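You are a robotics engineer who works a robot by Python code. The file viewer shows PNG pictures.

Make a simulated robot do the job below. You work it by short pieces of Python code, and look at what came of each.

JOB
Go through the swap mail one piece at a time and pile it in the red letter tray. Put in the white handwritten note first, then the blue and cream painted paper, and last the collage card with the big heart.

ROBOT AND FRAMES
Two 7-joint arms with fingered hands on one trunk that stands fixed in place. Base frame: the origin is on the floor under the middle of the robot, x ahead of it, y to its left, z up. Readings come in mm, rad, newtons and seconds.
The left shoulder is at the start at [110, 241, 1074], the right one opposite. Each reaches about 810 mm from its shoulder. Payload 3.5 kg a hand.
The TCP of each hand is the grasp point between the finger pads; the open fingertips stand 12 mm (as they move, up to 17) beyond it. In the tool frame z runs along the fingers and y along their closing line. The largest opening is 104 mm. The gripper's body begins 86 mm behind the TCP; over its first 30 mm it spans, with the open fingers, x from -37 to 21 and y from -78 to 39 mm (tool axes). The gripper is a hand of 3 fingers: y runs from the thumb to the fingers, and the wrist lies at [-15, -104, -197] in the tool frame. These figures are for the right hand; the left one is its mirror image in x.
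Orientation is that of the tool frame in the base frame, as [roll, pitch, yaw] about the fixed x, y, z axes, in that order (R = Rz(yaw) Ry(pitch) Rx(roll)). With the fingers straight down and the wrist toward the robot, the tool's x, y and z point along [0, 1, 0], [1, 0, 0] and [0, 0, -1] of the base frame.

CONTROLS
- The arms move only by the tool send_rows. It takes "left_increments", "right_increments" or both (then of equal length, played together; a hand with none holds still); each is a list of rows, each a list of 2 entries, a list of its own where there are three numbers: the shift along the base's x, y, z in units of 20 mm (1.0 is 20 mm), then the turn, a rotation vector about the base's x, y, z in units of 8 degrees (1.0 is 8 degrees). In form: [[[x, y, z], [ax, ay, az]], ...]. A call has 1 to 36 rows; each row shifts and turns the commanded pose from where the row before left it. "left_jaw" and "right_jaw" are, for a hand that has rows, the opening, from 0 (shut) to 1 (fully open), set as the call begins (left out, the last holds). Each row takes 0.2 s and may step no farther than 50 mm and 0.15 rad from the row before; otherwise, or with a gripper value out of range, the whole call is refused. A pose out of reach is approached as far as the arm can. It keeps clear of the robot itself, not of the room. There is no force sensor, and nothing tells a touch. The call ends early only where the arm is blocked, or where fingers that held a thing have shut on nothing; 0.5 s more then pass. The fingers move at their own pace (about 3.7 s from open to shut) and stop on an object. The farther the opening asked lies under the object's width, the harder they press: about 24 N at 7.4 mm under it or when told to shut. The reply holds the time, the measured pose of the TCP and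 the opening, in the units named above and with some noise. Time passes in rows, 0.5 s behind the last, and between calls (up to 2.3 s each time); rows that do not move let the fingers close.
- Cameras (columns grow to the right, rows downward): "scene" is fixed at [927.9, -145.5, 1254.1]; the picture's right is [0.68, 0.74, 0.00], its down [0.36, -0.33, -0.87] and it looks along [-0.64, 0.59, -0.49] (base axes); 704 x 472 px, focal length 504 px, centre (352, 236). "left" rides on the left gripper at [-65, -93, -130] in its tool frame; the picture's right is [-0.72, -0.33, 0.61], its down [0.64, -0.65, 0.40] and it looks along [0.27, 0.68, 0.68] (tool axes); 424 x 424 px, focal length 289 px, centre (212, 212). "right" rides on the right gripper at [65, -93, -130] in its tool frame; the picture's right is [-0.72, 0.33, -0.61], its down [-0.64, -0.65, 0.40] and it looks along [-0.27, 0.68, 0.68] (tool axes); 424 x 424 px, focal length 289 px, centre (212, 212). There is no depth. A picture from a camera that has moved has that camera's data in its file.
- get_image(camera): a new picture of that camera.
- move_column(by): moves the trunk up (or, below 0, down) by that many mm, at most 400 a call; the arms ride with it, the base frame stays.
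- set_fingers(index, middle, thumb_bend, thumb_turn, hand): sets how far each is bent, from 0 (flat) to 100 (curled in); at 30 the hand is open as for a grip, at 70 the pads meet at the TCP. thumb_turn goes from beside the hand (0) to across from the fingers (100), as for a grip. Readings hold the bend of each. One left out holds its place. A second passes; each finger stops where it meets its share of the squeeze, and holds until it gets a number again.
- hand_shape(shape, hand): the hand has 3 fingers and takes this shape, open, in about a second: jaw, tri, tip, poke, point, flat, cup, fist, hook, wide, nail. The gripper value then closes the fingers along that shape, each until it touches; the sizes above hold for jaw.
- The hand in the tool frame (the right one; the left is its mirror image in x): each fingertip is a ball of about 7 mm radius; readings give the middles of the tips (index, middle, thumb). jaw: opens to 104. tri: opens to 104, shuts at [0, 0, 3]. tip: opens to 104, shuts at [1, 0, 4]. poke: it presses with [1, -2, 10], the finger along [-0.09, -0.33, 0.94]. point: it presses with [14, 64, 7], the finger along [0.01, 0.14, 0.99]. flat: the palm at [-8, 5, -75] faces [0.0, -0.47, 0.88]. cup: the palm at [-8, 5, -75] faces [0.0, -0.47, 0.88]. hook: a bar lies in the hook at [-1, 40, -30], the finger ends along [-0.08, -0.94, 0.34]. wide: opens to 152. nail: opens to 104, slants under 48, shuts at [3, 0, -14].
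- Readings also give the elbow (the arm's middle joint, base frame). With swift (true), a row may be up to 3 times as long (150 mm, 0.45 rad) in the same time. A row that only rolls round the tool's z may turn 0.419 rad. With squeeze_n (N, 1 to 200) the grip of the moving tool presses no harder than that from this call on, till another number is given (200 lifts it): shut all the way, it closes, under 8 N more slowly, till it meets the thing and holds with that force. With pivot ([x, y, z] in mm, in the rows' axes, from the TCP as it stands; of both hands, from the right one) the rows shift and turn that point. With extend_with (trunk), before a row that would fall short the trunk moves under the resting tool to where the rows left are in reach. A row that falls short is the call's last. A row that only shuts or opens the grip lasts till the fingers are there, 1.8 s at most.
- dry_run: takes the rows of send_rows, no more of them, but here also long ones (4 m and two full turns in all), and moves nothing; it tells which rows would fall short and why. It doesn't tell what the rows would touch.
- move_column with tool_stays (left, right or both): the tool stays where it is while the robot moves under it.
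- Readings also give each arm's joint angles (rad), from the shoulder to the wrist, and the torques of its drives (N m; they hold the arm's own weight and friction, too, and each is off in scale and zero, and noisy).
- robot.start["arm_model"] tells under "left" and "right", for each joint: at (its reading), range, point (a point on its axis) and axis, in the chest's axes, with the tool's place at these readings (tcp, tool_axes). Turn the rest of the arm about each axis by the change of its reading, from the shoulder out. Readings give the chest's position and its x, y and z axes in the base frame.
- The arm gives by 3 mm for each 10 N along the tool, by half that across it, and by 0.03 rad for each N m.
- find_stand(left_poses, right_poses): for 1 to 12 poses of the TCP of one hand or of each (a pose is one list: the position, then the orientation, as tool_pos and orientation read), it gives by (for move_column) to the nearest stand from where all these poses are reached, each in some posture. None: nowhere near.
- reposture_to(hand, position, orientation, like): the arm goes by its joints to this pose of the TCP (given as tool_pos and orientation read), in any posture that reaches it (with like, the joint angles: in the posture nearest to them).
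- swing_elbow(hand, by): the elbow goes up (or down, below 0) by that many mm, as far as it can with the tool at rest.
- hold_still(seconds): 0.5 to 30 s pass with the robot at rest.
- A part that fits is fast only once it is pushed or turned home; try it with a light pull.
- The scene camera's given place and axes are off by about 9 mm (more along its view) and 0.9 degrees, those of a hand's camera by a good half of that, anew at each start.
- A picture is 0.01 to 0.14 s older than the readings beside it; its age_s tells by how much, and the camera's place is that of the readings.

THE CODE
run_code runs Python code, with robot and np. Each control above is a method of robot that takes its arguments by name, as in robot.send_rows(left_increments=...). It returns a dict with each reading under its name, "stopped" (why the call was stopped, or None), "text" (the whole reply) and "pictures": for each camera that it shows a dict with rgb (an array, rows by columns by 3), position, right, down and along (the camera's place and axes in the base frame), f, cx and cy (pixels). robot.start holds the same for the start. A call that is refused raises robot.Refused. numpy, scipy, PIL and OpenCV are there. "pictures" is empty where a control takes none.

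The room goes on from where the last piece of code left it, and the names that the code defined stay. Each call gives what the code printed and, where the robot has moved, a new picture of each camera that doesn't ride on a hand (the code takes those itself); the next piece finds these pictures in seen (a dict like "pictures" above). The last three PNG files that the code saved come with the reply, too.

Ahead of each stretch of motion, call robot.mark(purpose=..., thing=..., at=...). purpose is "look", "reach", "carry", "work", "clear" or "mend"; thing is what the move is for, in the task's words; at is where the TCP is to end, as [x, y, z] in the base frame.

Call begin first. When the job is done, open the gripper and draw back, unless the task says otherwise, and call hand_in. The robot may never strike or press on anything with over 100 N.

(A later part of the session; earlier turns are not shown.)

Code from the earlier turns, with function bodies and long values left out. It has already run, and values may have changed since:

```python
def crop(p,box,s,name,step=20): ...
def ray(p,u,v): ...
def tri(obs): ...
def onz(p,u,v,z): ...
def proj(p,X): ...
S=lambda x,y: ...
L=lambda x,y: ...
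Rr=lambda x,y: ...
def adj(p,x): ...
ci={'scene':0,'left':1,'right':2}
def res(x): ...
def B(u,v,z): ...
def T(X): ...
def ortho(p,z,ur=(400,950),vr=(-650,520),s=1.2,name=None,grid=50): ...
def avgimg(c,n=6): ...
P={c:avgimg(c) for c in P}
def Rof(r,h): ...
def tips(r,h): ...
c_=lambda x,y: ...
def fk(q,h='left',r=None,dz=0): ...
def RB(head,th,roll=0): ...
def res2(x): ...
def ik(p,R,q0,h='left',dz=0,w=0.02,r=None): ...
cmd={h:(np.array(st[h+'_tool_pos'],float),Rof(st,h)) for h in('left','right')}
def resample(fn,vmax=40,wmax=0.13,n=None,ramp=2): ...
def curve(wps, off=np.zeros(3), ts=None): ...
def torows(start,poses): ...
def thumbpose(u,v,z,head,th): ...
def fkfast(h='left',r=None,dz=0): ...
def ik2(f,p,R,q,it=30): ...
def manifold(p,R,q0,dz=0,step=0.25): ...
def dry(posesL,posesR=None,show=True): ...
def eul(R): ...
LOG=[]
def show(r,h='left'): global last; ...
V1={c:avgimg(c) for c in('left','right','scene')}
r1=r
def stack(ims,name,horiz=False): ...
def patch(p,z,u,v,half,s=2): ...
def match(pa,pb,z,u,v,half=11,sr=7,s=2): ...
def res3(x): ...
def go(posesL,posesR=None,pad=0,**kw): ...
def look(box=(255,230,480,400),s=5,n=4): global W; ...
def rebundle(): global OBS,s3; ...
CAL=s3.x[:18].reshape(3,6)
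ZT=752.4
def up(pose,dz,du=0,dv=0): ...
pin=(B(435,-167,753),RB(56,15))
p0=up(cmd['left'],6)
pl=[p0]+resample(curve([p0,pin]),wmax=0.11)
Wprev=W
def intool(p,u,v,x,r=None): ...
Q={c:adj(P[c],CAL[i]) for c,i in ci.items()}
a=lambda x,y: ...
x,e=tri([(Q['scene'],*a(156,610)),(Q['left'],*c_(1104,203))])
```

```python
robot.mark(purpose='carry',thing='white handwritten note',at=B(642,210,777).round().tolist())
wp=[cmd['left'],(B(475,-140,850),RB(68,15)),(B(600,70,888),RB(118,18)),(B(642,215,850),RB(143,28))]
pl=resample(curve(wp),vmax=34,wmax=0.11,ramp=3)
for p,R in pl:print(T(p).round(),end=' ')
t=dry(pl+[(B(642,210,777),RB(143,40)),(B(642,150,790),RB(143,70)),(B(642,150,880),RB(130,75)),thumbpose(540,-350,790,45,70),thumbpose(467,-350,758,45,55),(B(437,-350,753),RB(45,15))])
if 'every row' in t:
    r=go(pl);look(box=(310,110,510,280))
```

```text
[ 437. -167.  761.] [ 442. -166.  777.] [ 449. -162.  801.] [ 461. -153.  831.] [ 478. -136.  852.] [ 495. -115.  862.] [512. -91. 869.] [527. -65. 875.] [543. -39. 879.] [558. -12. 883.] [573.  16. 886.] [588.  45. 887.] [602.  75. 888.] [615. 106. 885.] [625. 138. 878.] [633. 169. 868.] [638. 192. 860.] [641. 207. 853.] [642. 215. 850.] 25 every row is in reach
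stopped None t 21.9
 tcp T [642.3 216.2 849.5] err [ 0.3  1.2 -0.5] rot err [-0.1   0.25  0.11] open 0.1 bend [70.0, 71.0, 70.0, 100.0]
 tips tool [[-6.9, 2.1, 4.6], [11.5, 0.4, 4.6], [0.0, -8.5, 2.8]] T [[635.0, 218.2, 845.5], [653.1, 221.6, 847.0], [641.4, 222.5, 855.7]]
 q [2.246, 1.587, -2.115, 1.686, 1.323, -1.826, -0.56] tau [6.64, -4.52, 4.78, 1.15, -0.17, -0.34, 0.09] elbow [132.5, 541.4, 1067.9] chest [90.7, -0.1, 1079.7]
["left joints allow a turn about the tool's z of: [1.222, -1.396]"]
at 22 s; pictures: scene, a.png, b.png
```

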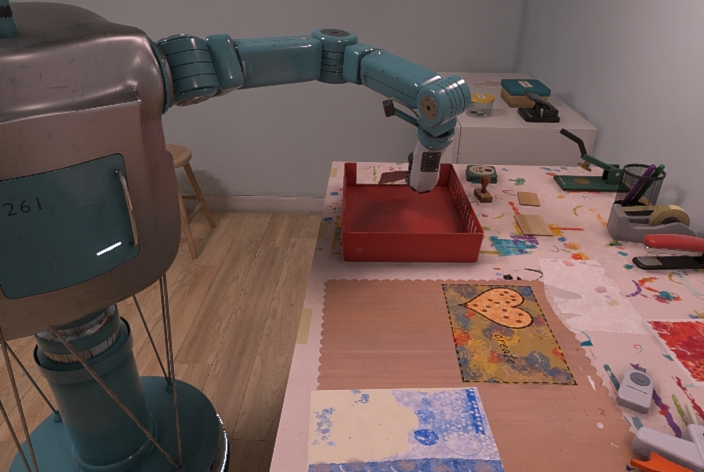

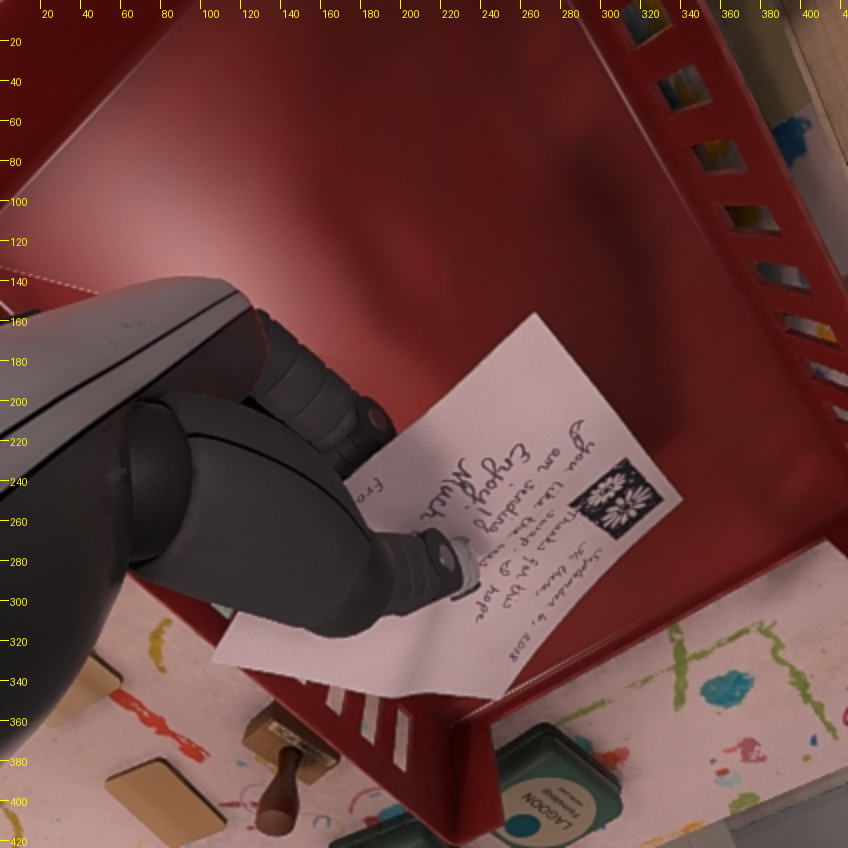

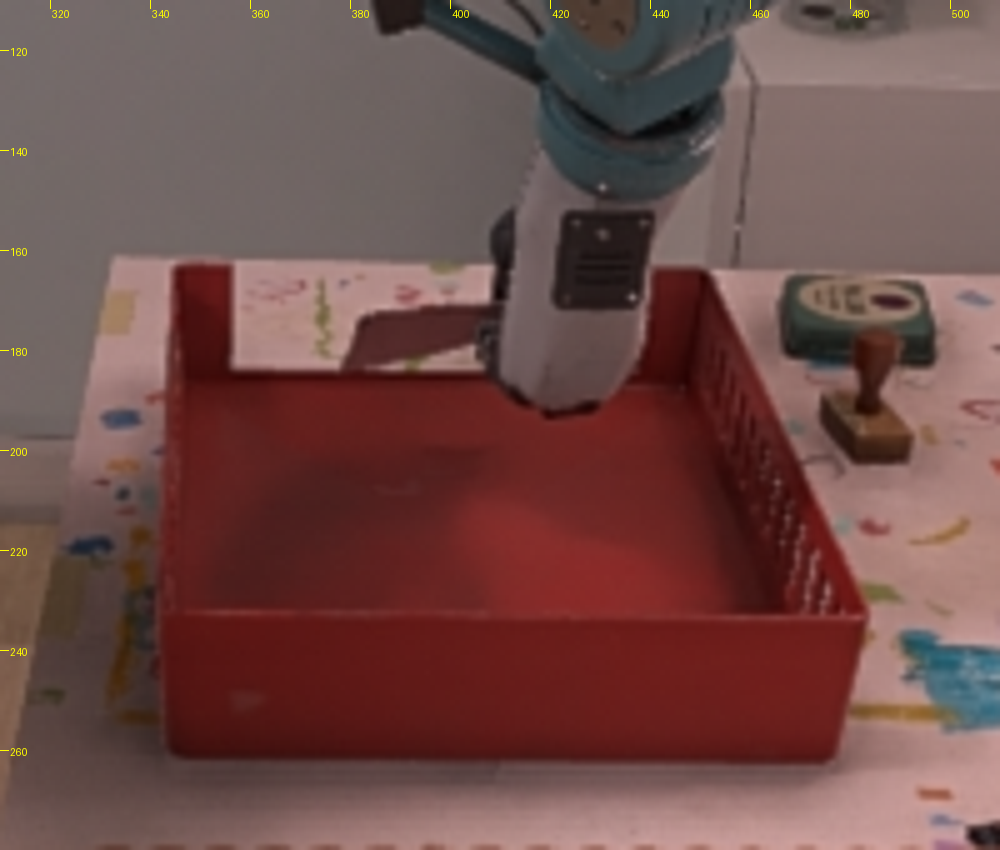

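```python
robot.mark(purpose='carry',thing='white handwritten note',at=B(646,202,778).round().tolist())
pl=resample(curve([cmd['left'],(B(644,214,808),RB(141,31)),(B(646,202,778),RB(140,36))]),n=7,ramp=3)
r=go(pl);look(box=(310,110,510,280))
```

```text
stopped None t 23.7
 tcp T [644.7 201.2 777.4] err [-1.3 -0.8 -0.6] rot err [ 0.06 -0.11  0.02] open 0.1 bend [70.0, 72.0, 70.0, 100.0]
 tips tool [[-6.9, 2.1, 4.6], [11.5, 0.4, 4.6], [0.0, -8.9, 4.4]] T [[637.6, 203.0, 773.0], [655.8, 205.6, 774.4], [643.9, 209.9, 782.0]]
 q [2.119, 1.588, -2.178, 1.67, 1.365, -1.506, -0.576] tau [6.28, -3.0, 4.96, 0.92, 0.02, -0.15, -0.03] elbow [132.6, 543.7, 1064.6] chest [90.6, -0.1, 1079.7]
["left joints allow a turn about the tool's z of: [1.92, -2.094]"]
at 24 s; pictures: scene, a.png, b.png
```

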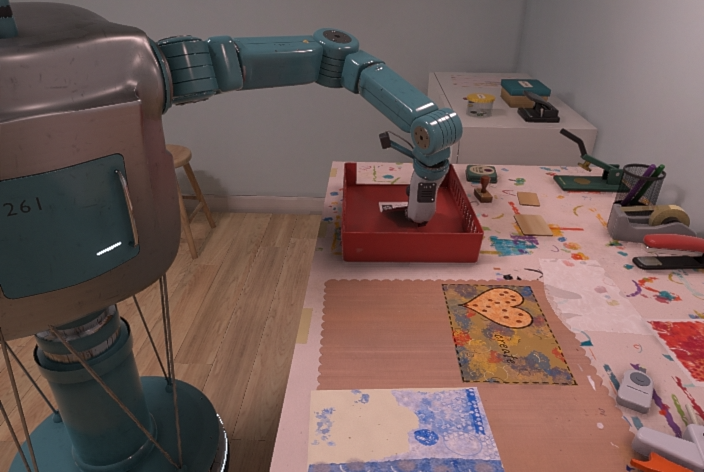

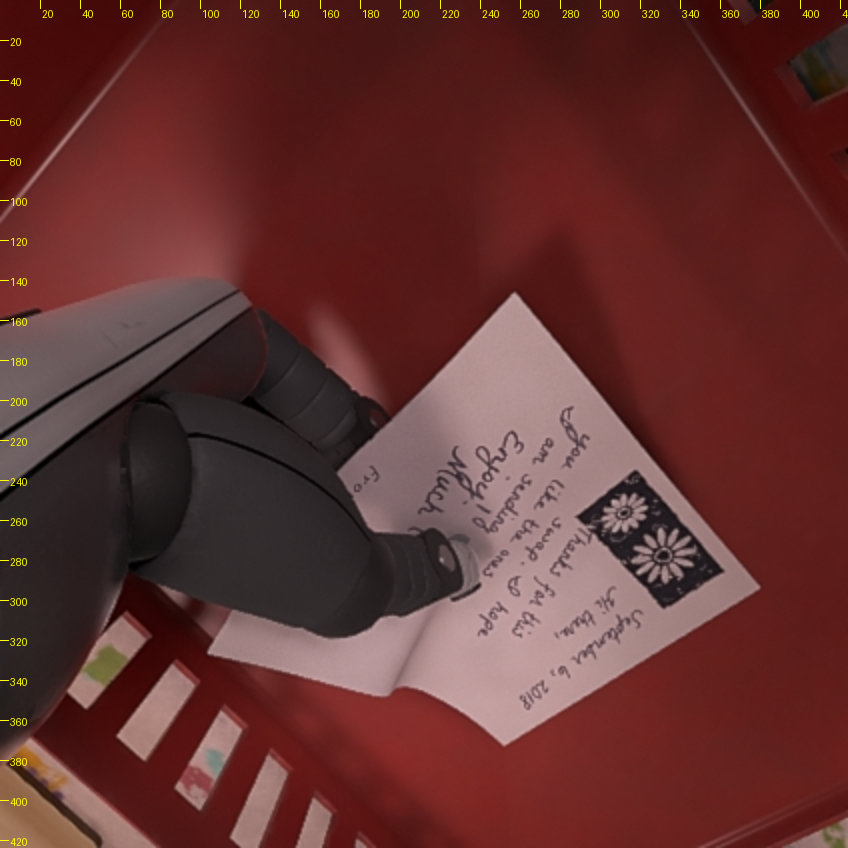

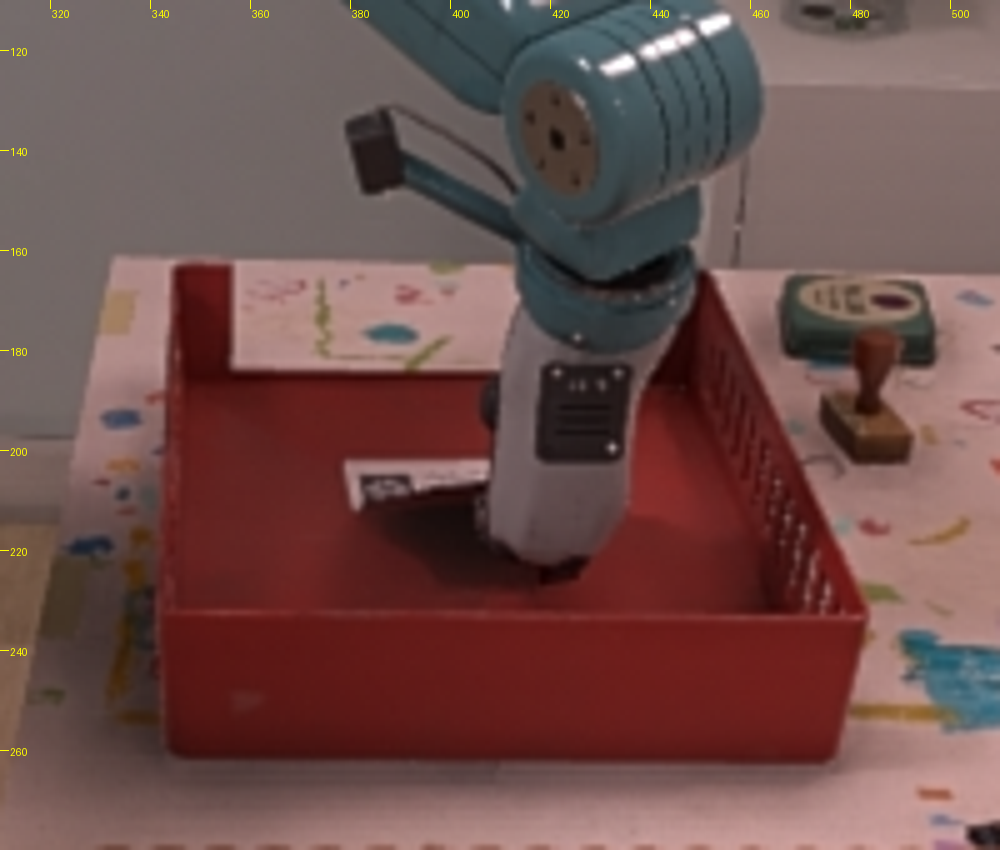

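```python
tg=(B(647,180,774),RB(137,84))
robot.mark(purpose='clear',thing='white handwritten note',at=tg[0].round().tolist())
pl=resample(curve([cmd['left'],tg]),wmax=0.13);t=dry(pl)
if 'every row' in t:
    r=robot.set_fingers(hand='left',thumb_bend=32);show(r)
    crop(robot.get_image(camera='left')['pictures']['left'],(0,0,424,424),2,'c.png')
    r=go(pl);look(box=(310,110,510,280))
```

```text
9 every row is in reach
stopped None t 25.0
 tcp T [644.7 201.1 777.6] err [-1.3 -0.9 -0.4] rot err [ 0.06 -0.19  0.02] open 24.4 bend [73.0, 73.0, 33.0, 100.0]
 tips tool [[-5.5, -6.3, 1.1], [10.6, -4.0, 2.1], [6.0, -43.1, 5.3]] T [[638.8, 205.2, 782.0], [654.9, 206.1, 779.6], [648.0, 231.2, 809.3]]
 q [2.119, 1.59, -2.176, 1.67, 1.363, -1.506, -0.578] tau [6.51, -3.34, 4.7, 0.58, -0.05, -0.26, -0.01] elbow [129.3, 541.9, 1065.8] chest [90.7, -0.1, 1079.6]
stopped None t 27.1
 tcp T [647.5 180.7 773.9] err [ 0.5  0.7 -0.1] rot err [-0.05  0.11  0.1 ] open 36.8 bend [73.0, 73.0, 33.0, 100.0]
 tips tool [[-5.5, -6.3, 1.1], [10.6, -4.0, 2.1], [7.6, -56.5, 1.5]] T [[641.8, 186.8, 773.5], [657.9, 185.2, 772.2], [653.0, 237.2, 778.3]]
 q [2.286, 1.967, -2.117, 1.545, 1.909, -1.239, -1.229] tau [2.9, -5.42, 4.73, 1.51, 0.58, 0.1, 0.08] elbow [31.9, 528.6, 1018.1] chest [90.7, -0.1, 1079.6]
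["left joints allow a turn about the tool's z of: [2.094, -3.491]"]
at 27 s; pictures: scene, c.png, a.png, b.png
```

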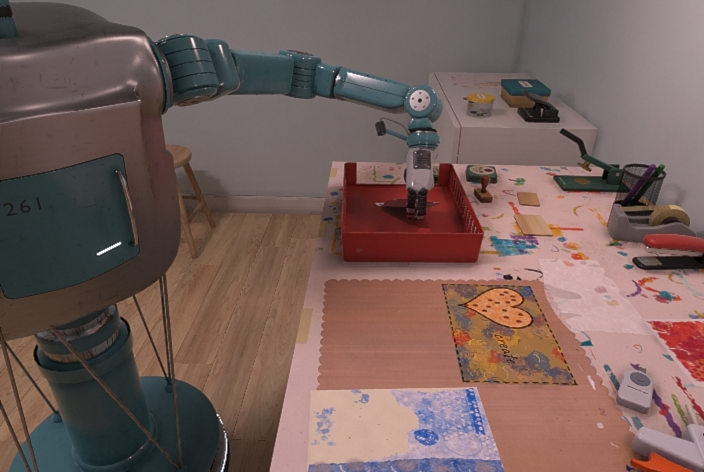

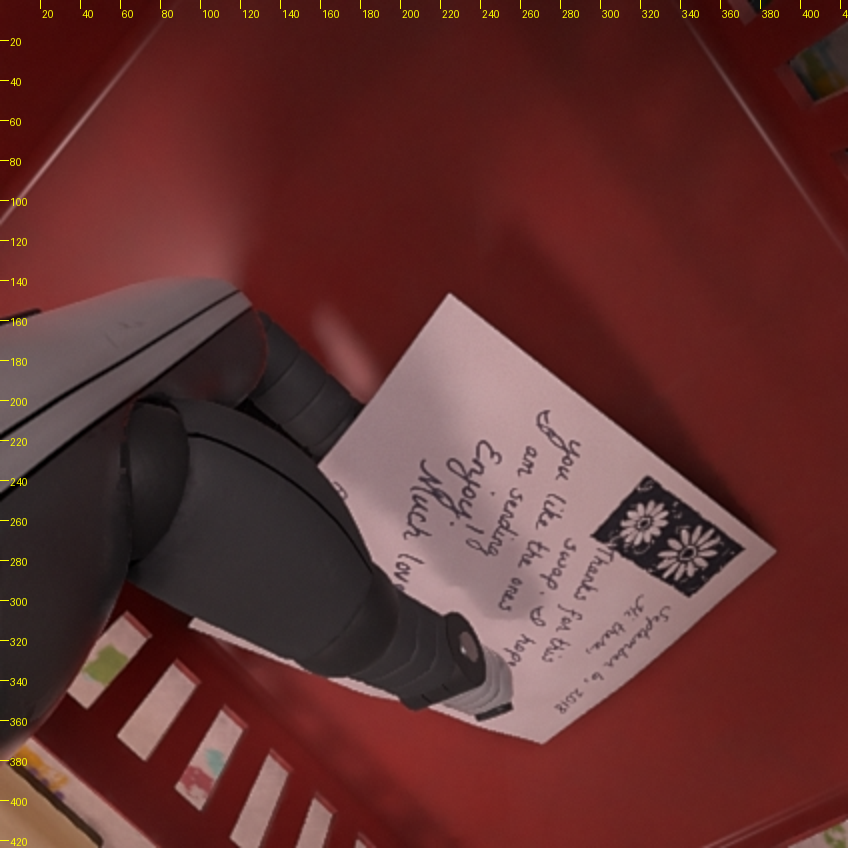

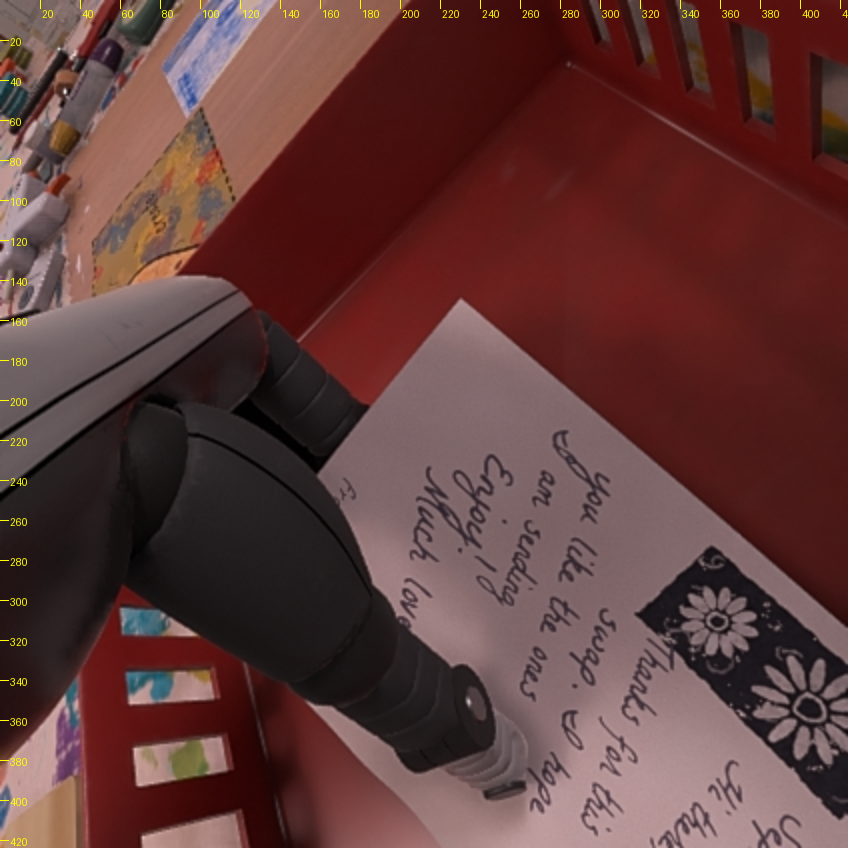

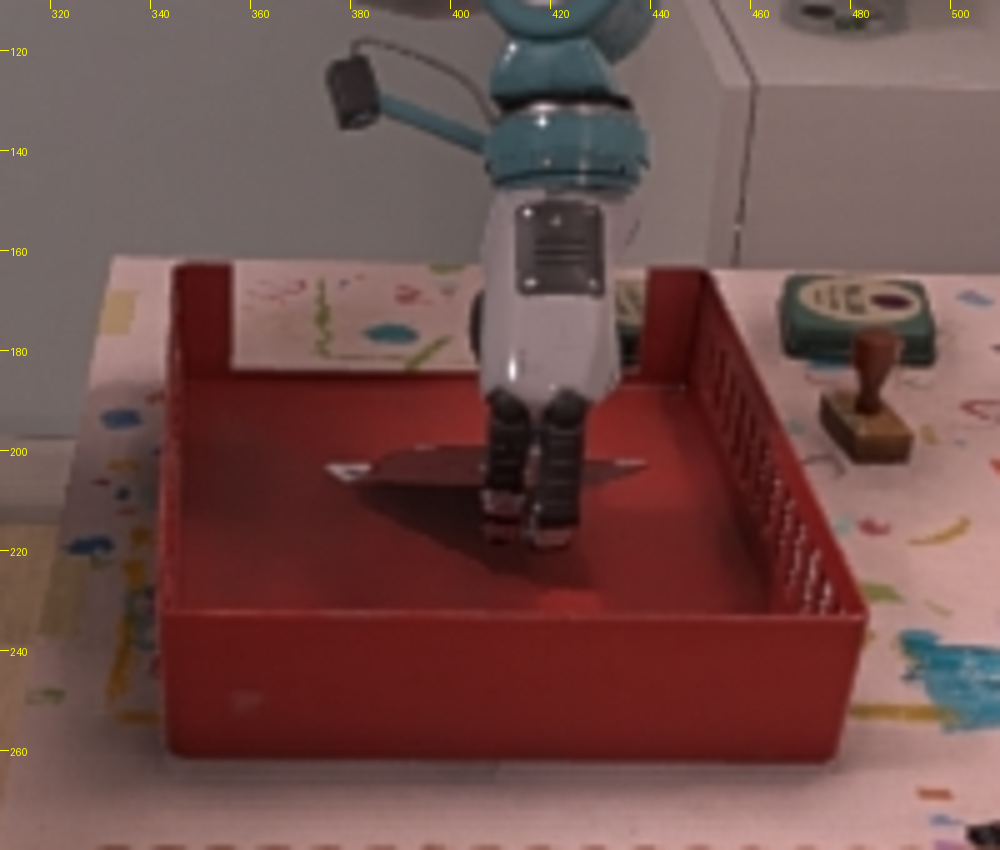

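```python
r=robot.set_fingers(hand='left',index=30,middle=30,thumb_bend=30);show(r)
look(box=(310,110,510,280),n=1)
```

```text
stopped None t 28.3
 tcp T [647.4 180.7 773.9] err [ 0.4  0.7 -0.1] rot err [ 0.11  0.2  -0.07] open 55.3 bend [62.0, 68.0, 33.0, 100.0]
 tips tool [[-3.7, 10.2, 6.1], [11.2, 8.1, 4.1], [7.6, -57.8, 0.6]] T [[644.0, 171.1, 766.7], [658.9, 173.5, 768.9], [653.1, 238.5, 779.6]]
 q [2.286, 1.967, -2.117, 1.546, 1.908, -1.239, -1.227] tau [2.43, -6.01, 5.24, 1.46, 0.47, 0.15, 0.06] elbow [33.9, 529.8, 1020.3] chest [90.7, -0.1, 1079.6]
at 28 s; pictures: scene, a.png, b.png
```

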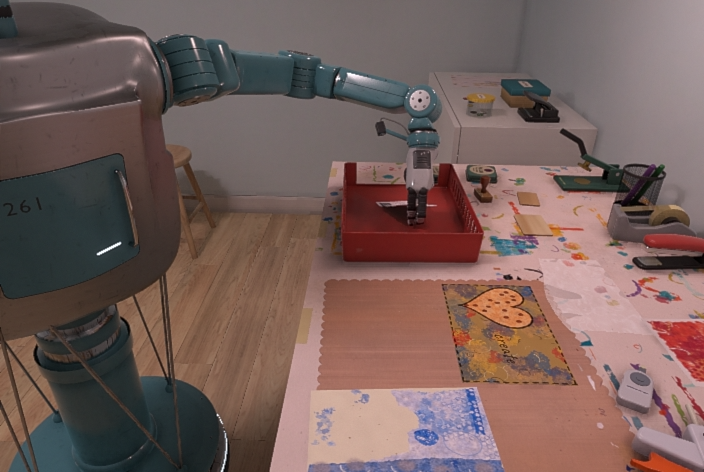

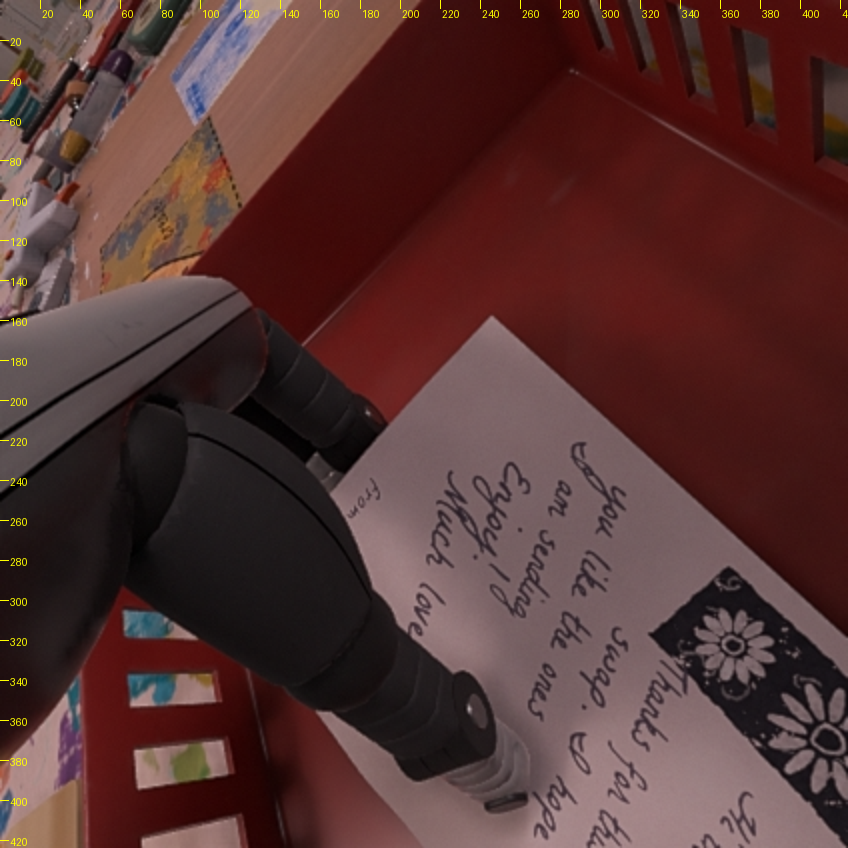

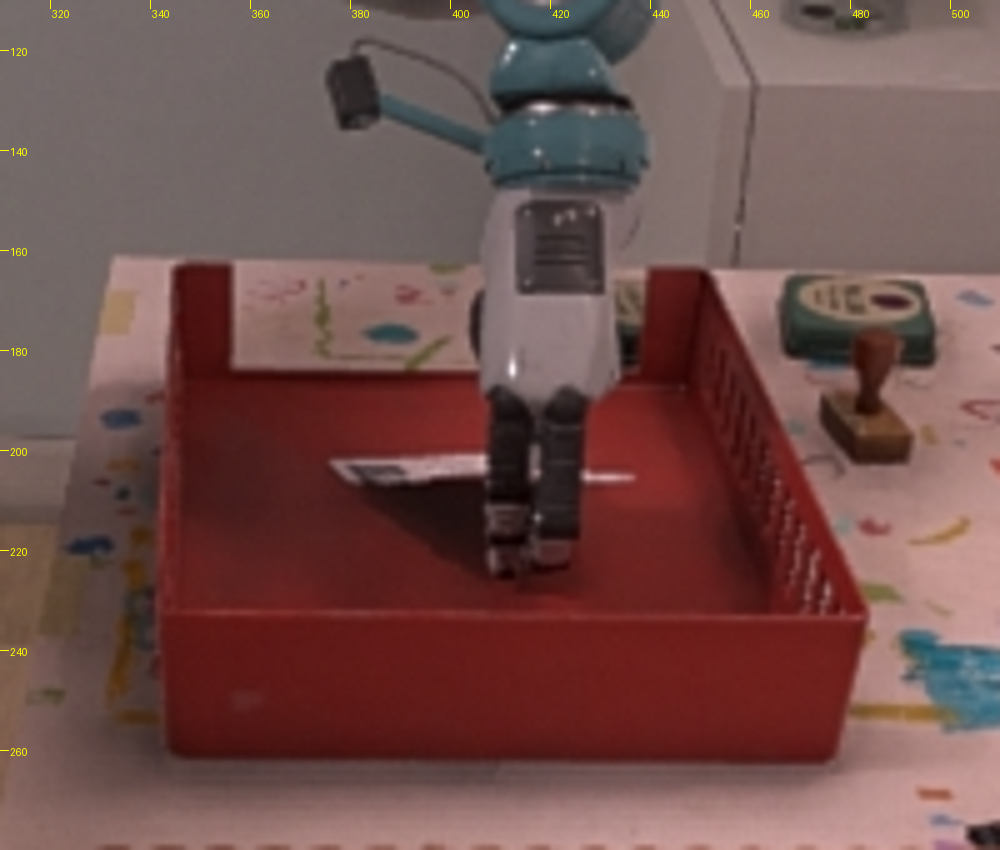

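```python
look(box=(310,110,510,280),n=1)
```

```text
at 28 s; pictures: a.png, b.png
```

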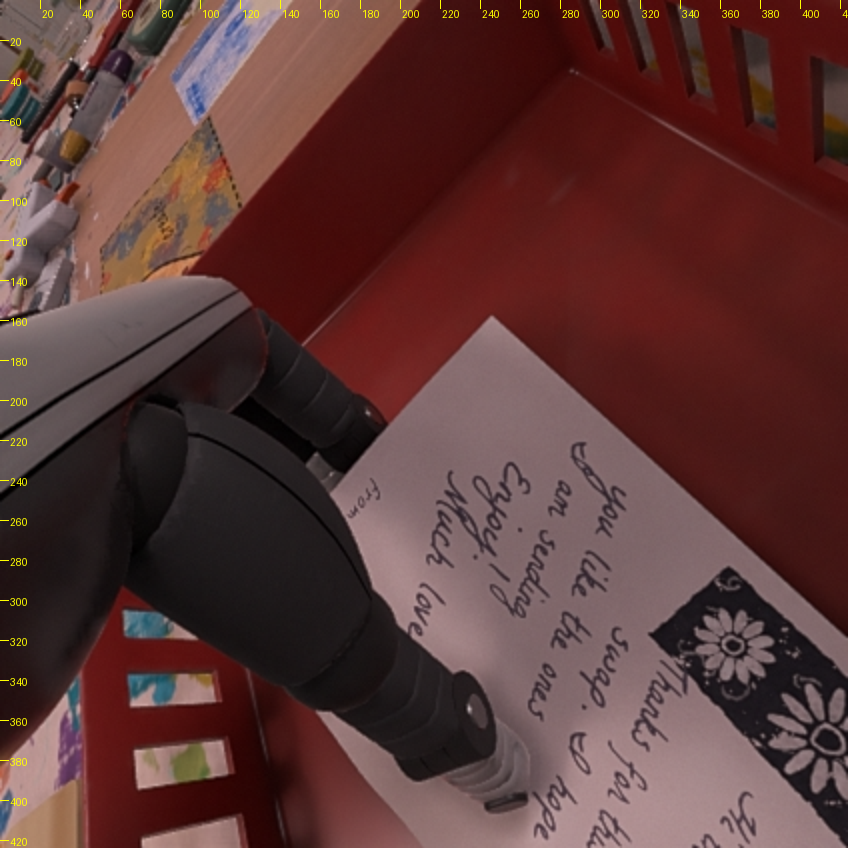

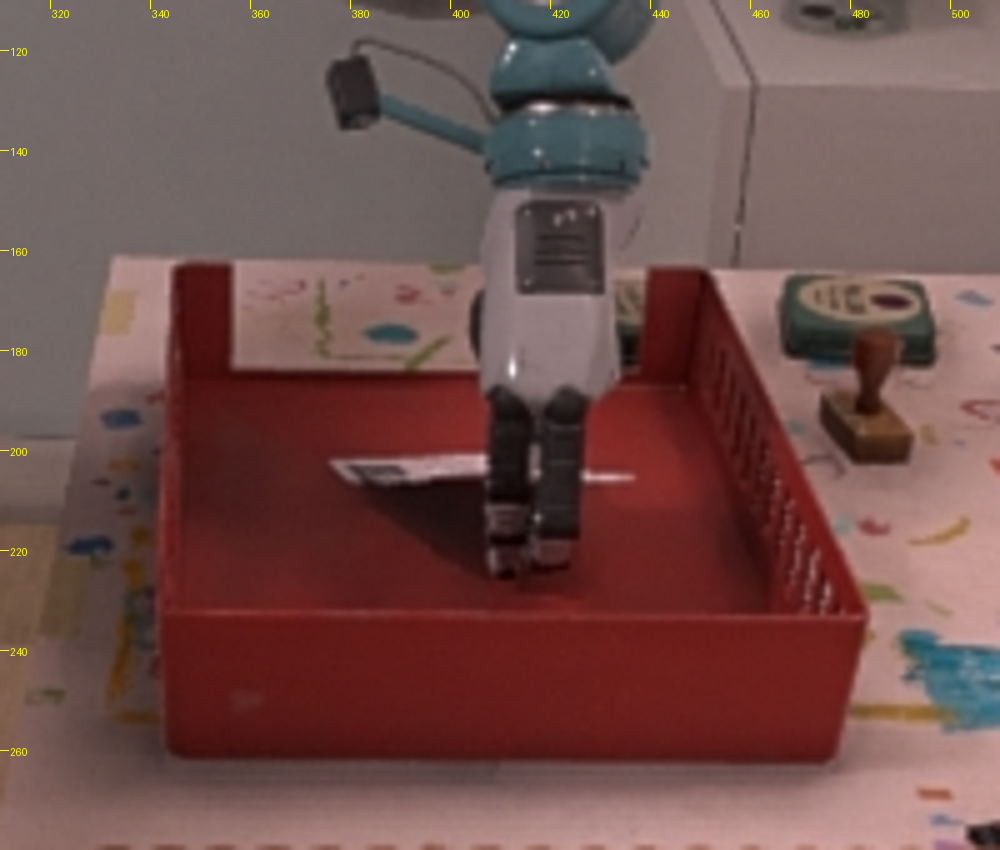

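```python
Rt=Rof(last,'left');pt_=np.array(last['left_tool_pos']);CT={k:Rt.T@(W['left'][k]-(pt_ if k=='position' else 0)) for k in('position','right','down','along')}
def camat(r):
    R=Rof(r,'left');q=dict(W['left'])
    for k in CT:q[k]=R@CT[k]+(np.array(r['left_tool_pos']) if k=='position' else 0)
    return q
print([(i,l['t']) for i,l in enumerate(LOG)])
cA,cB,cC=camat(LOG[5]),camat(LOG[6]),W['left']
for z in(752,755,758,761):
    print(z,[T(onz(c,x/2,y/2,z))[:2].round(1).tolist() for c,x,y in[(cA,0,215),(cA,195,0),(cB,0,220),(cB,165,0),(cC,303,342),(cC,572,70)]],[T(onz(c,x/2,y/2,z))[:2].round(1).tolist() for c,x,y in[(cA,578,20),(cB,790,178),(cC,690,140)]])
print(T(tri([(cB,760/2,587/2),(W['scene'],310+345/5,110+460/5)])[0]))
```

```text
[(0, 4.8), (1, 7.2), (2, 9.5), (3, 15.4), (4, 17.3), (5, 21.9), (6, 23.7), (7, 25.0), (8, 27.1), (9, 28.3)]
752 [[729.8, 48.6], [619.9, 42.0], [697.4, 43.4], [615.0, 37.3], [679.9, 38.4], [516.0, 32.1]] [[515.8, 122.8], [511.0, 178.1], [513.3, 103.7]]
755 [[728.1, 49.6], [619.5, 43.1], [695.5, 45.1], [614.5, 39.1], [678.1, 42.3], [517.2, 36.1]] [[516.7, 122.9], [512.3, 177.4], [514.6, 106.4]]
758 [[726.3, 50.7], [619.2, 44.2], [693.6, 46.8], [614.0, 40.8], [676.3, 46.3], [518.4, 40.2]] [[517.7, 123.0], [513.6, 176.8], [515.8, 109.1]]
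761 [[724.6, 51.7], [618.8, 45.4], [691.7, 48.4], [613.5, 42.6], [674.5, 50.2], [519.6, 44.2]] [[518.6, 123.1], [514.9, 176.2], [517.1, 111.9]]
[578.063 277.293 760.304]
at 28 s; pictures: none, as the robot has not moved
```

```python
ZF=758.
tg=(B(647,174,778),RB(137,92))
robot.mark(purpose='clear',thing='white handwritten note',at=tg[0].round().tolist())
r=go(resample(curve([cmd['left'],tg]),n=2))
r=go([],pad=1,left_jaw=1);look(box=(310,110,510,280),n=1)
```

```text
stopped None t 29.3
 tcp T [646.4 174.9 777.9] err [-0.6  0.9 -0.1] rot err [-0.15 -0.07 -0.02] open 66.8 bend [54.0, 57.0, 33.0, 100.0]
 tips tool [[-3.6, 22.9, 6.8], [11.1, 21.1, 7.1], [7.6, -57.8, 0.6]] T [[643.6, 151.7, 772.0], [658.3, 154.0, 771.6], [652.0, 232.9, 775.1]]
 q [2.344, 2.009, -2.147, 1.491, 2.035, -1.248, -1.346] tau [2.62, -6.39, 5.26, 2.03, 0.69, 0.05, 0.08] elbow [24.0, 524.0, 1006.6] chest [90.7, -0.1, 1079.6]
["left joints allow a turn about the tool's z of: [1.92, -3.665]"]
stopped None t 30.9
 tcp T [646.6 174.7 778.1] err [-0.4  0.7  0.1] rot err [-0.15 -0.07 -0.02] open 97.7 bend [31.0, 30.0, 34.0, 97.0]
 tips tool [[-6.3, 57.1, 4.2], [10.5, 59.4, 4.6], [0.4, -59.9, 1.3]] T [[642.3, 117.3, 776.1], [659.1, 115.5, 775.7], [644.9, 234.4, 774.5]]
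 q [2.344, 2.009, -2.145, 1.491, 2.033, -1.248, -1.346] tau [1.97, -6.11, 5.32, 1.91, 0.66, 0.08, 0.08] elbow [24.0, 524.0, 1006.6] chest [90.7, -0.1, 1079.6]
["left joints allow a turn about the tool's z of: [1.92, -3.665]"]
at 32 s; pictures: scene, a.png, b.png
```

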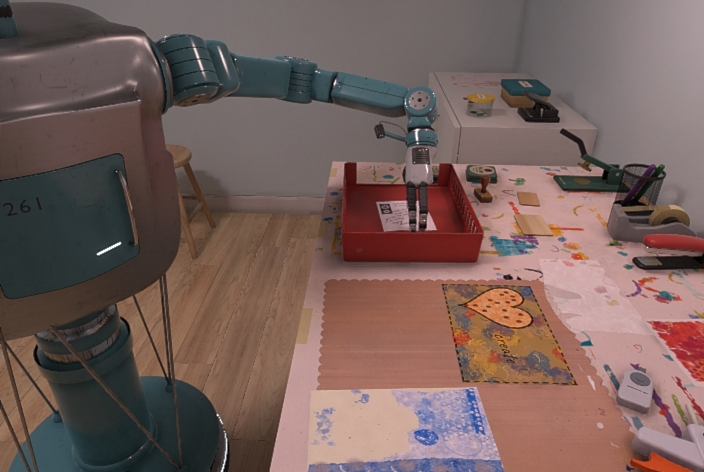

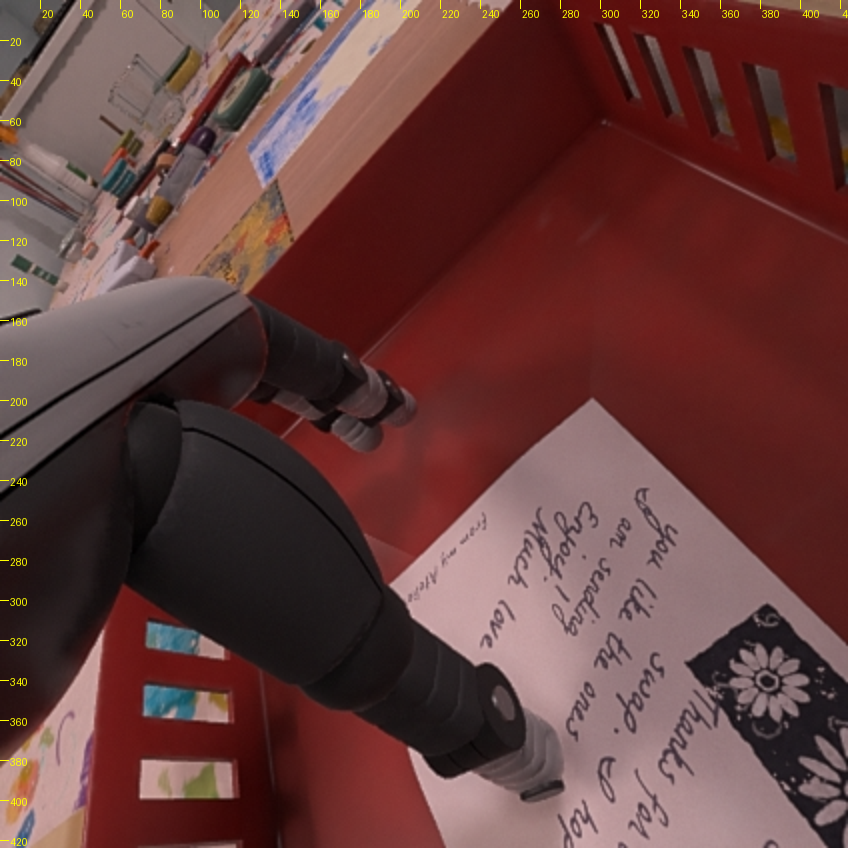

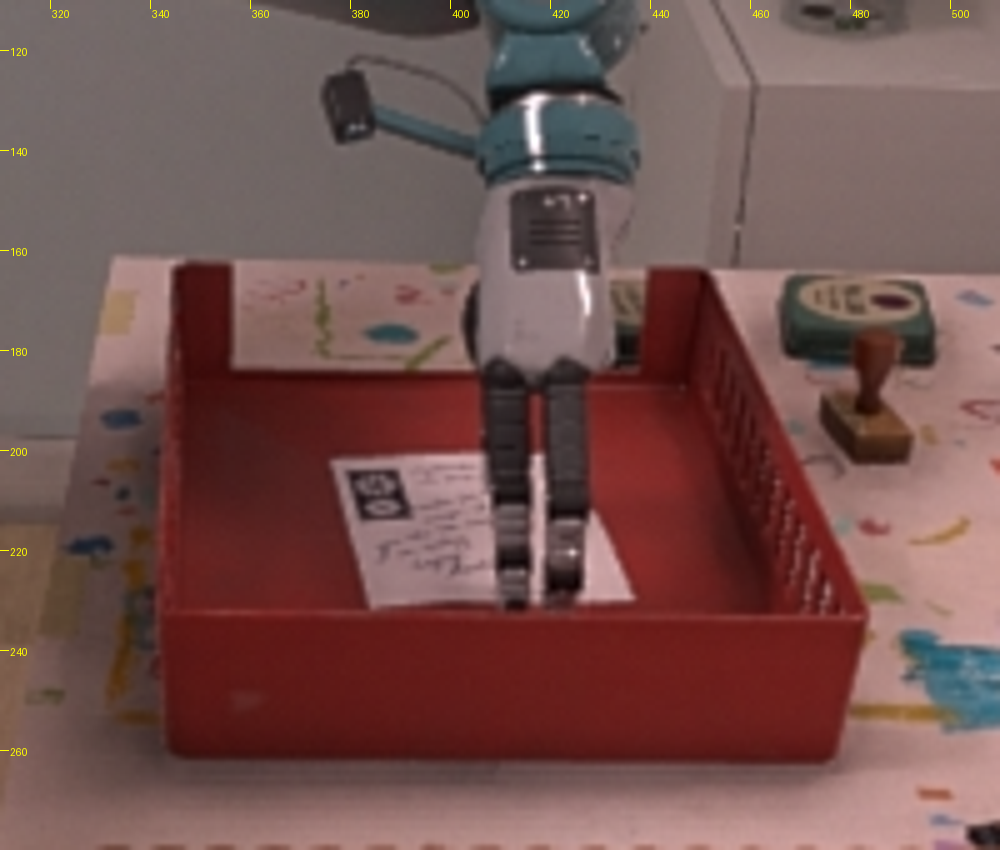

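```python
tgt=thumbpose(540,-346,758.3,49,70)
robot.mark(purpose='reach',thing='blue and cream painted paper',at=tgt[0].round().tolist())
wp=[cmd['left'],(B(638,140,862),RB(126,89)),thumbpose(560,-280,845,58,73),thumbpose(540,-346,772,49,70)]
pl=resample(curve(wp),vmax=42,wmax=0.135,ramp=2)+[up(tgt,4),tgt]
for p,R in pl:print(T(p+R@[0,66,4]).round(),end=' ')
p1=thumbpose(462,-346,758,49,55);pin=(B(435,-348,753.5),RB(49,15))
t=dry(pl+[p1,pin,(B(500,-300,900),RB(60,10)),(B(640,180,950),RB(135,15)),(B(640,150,780),RB(137,36))])
if 'every row' in t:
    r=go(pl);look(box=(240,290,520,472),s=4)
    ortho(W['scene'],ZF,ur=(450,800),vr=(0,420),s=2.5,name='c.png')
```

```text
[648. 106. 790.] [644. 101. 816.] [634.  85. 851.] [617.  56. 856.] [598.  20. 853.] [579. -17. 850.] [562. -52. 846.] [544. -87. 843.] [ 528. -122.  839.] [ 511. -156.  835.] [ 496. -190.  830.] [ 481. -224.  825.] [ 466. -257.  819.] [ 452. -289.  812.] [ 439. -320.  797.] [ 430. -340.  765.] [ 425. -350.  740.] [ 423. -355.  727.] [ 423. -355.  717.] [ 423. -355.  713.] 25 left hand would fall short: row 24 (row 24: joint 3, 6 at its end (1 is at the shoulder); short by 22.0 mm and 0.052 rad; another posture of the arm reaches the last pose; with extend_with the robot looks for a place from which the rows are in reach)
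at 32 s; pictures: scene
```

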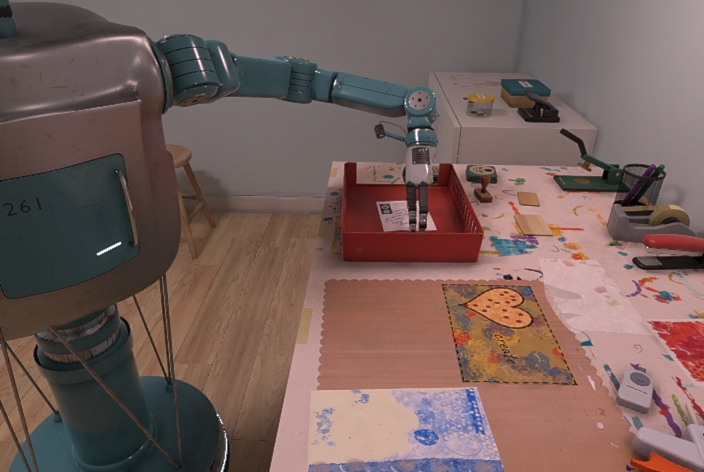

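```python
for zz,th in[(950,25),(950,35),(920,25),(980,40)]:dry(pl+[p1,pin,(B(500,-300,900),RB(60,10)),(B(640,180,zz),RB(135,th)),(B(640,150,780),RB(137,36))])
robot.mark(purpose='reach',thing='blue and cream painted paper',at=tgt[0].round().tolist())
r=go(pl);look(box=(240,290,520,472),s=4)
ortho(W['scene'],ZF,ur=(450,800),vr=(0,420),s=2.5,name='c.png');
```

```text
25 left hand would fall short: row 24 (row 24: joint 3, 6 at its end (1 is at the shoulder); short by 17.0 mm and 0.035 rad; another posture of the arm reaches the last pose; with extend_with the robot looks for a place from which the rows are in reach)
25 left hand would fall short: row 24 (row 24: joint 1, 6 at its end (1 is at the shoulder); short by 24.0 mm and 0.07 rad; another posture of the arm reaches the last pose; with extend_with the robot looks for a place from which the rows are in reach)
25 every row is in reach
25 left hand would fall short: row 24, 25 (row 24: joint 1, 6 at its end (1 is at the shoulder); short by 48.0 mm and 0.122 rad; another posture of the arm reaches the last pose; with extend_with the robot looks for a place from which the rows are in reach)
stopped None t 39.5
 tcp T [ 484.2 -350.4  740.1] err [ 0.2 -0.1  0.5] rot err [-0.05 -0.11  0.03] open 97.7 bend [31.0, 30.0, 34.0, 97.0]
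 tips tool [[-5.8, 56.0, 4.5], [10.5, 59.4, 4.6], [0.4, -59.9, 1.3]] T [[432.8, -348.2, 716.7], [430.8, -364.7, 715.5], [540.8, -346.7, 759.4]]
 q [1.796, 0.176, -1.991, 0.97, 2.114, -1.21, -1.642] tau [16.81, -0.67, 3.69, -0.54, 0.29, -0.1, 0.06] elbow [410.0, 270.2, 1055.6] chest [90.7, -0.1, 1079.7]
["left joints allow a turn about the tool's z of: [0.524, -0.873]"]
at 42 s; pictures: scene, a.png, b.png, c.png
```

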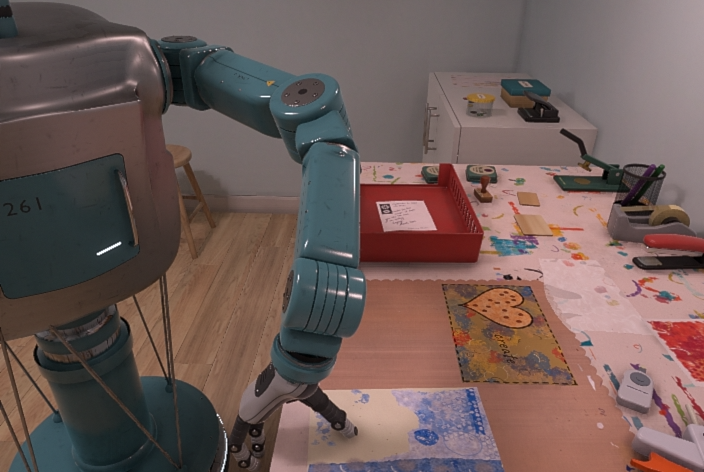

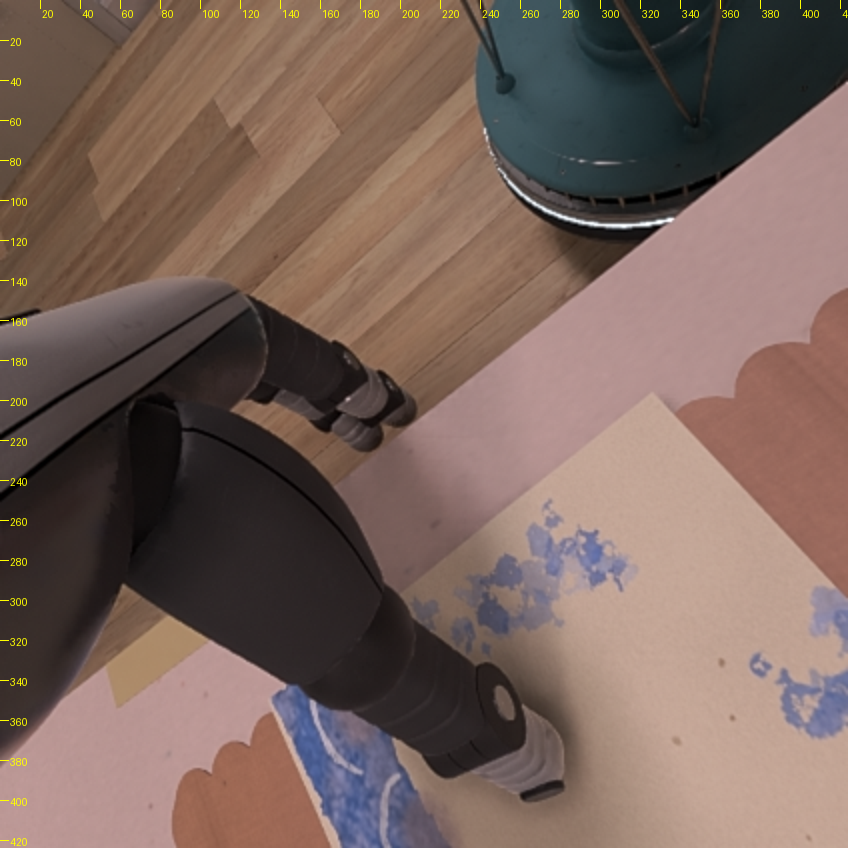

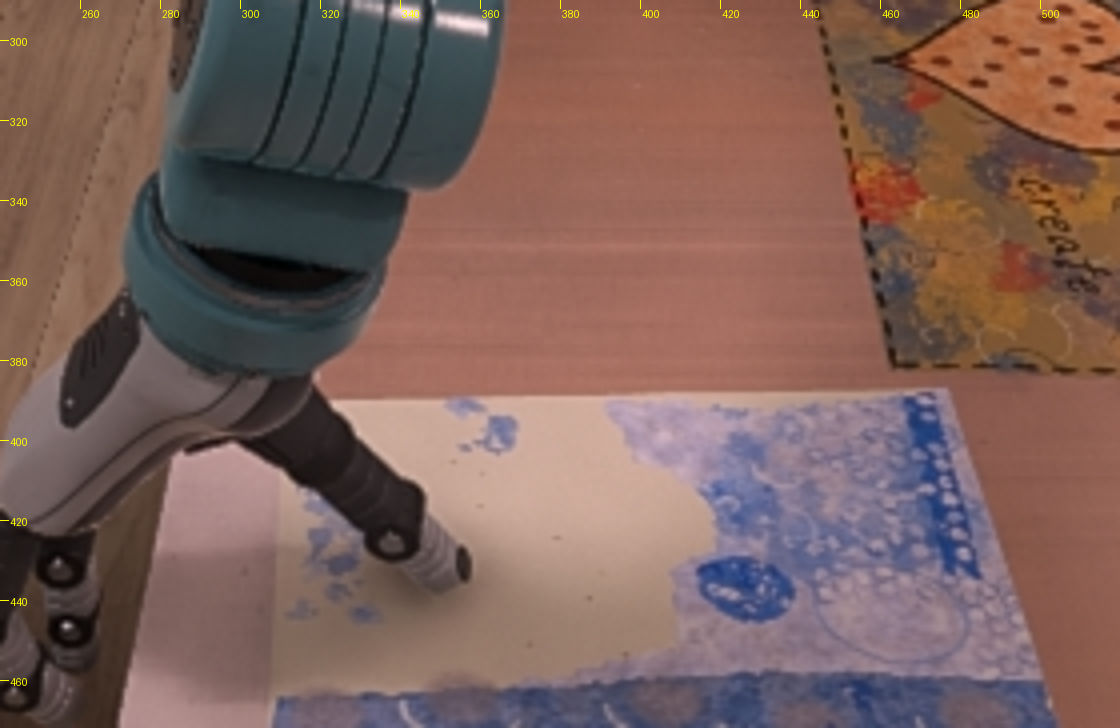

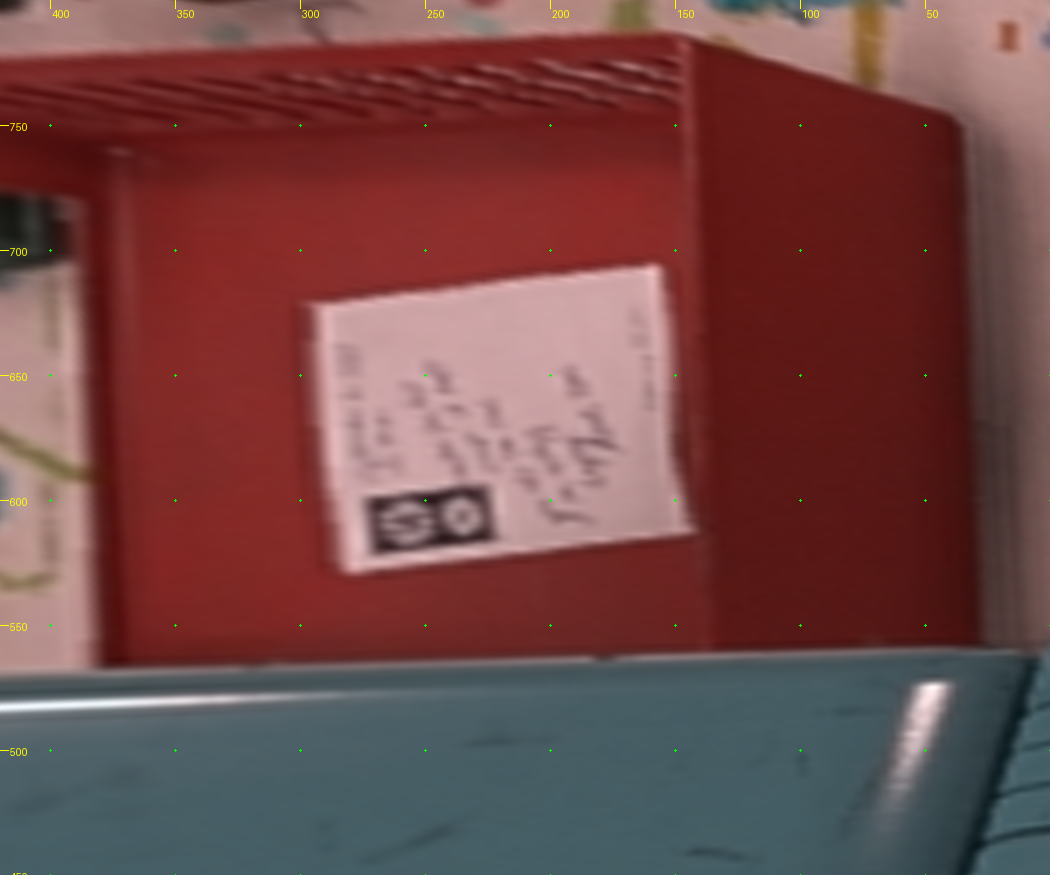

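```python
TH=np.array([0.3,-59.7,1.0])
p0=thumbpose(540.5,-346.7,758,49,70);p1=thumbpose(462,-346,758,49,55)
robot.mark(purpose='work',thing='blue and cream painted paper (slide it over the table edge)',at=p1[0].round().tolist())
pl=[p0]+resample(curve([p0,p1],off=TH),n=8,ramp=2)
r=go(pl);look(box=(180,290,460,472),s=4)
ortho(W['scene'],ZT,ur=(380,720),vr=(-500,-150),s=3,name='c.png');
```

```text
stopped None t 44.6
 tcp T [ 412.9 -349.1  725.1] err [0.3 0.1 0.5] rot err [ 0.01 -0.23  0.21] open 100.8 bend [31.0, 30.0, 32.0, 97.0]
 tips tool [[-5.8, 56.0, 4.5], [10.5, 59.4, 4.6], [0.2, -58.6, 1.5]] T [[369.4, -346.6, 689.2], [367.9, -363.1, 687.2], [461.5, -345.6, 757.6]]
 q [1.845, 0.073, -2.061, 1.312, 1.759, -1.087, -1.101] tau [15.61, 0.36, 3.88, -0.06, 0.21, 0.05, 0.11] elbow [410.9, 235.7, 1067.2] chest [90.7, -0.2, 1079.5]
["left joints allow a turn about the tool's z of: [1.047, -3.491]"]
at 45 s; pictures: scene, a.png, b.png, c.png
```

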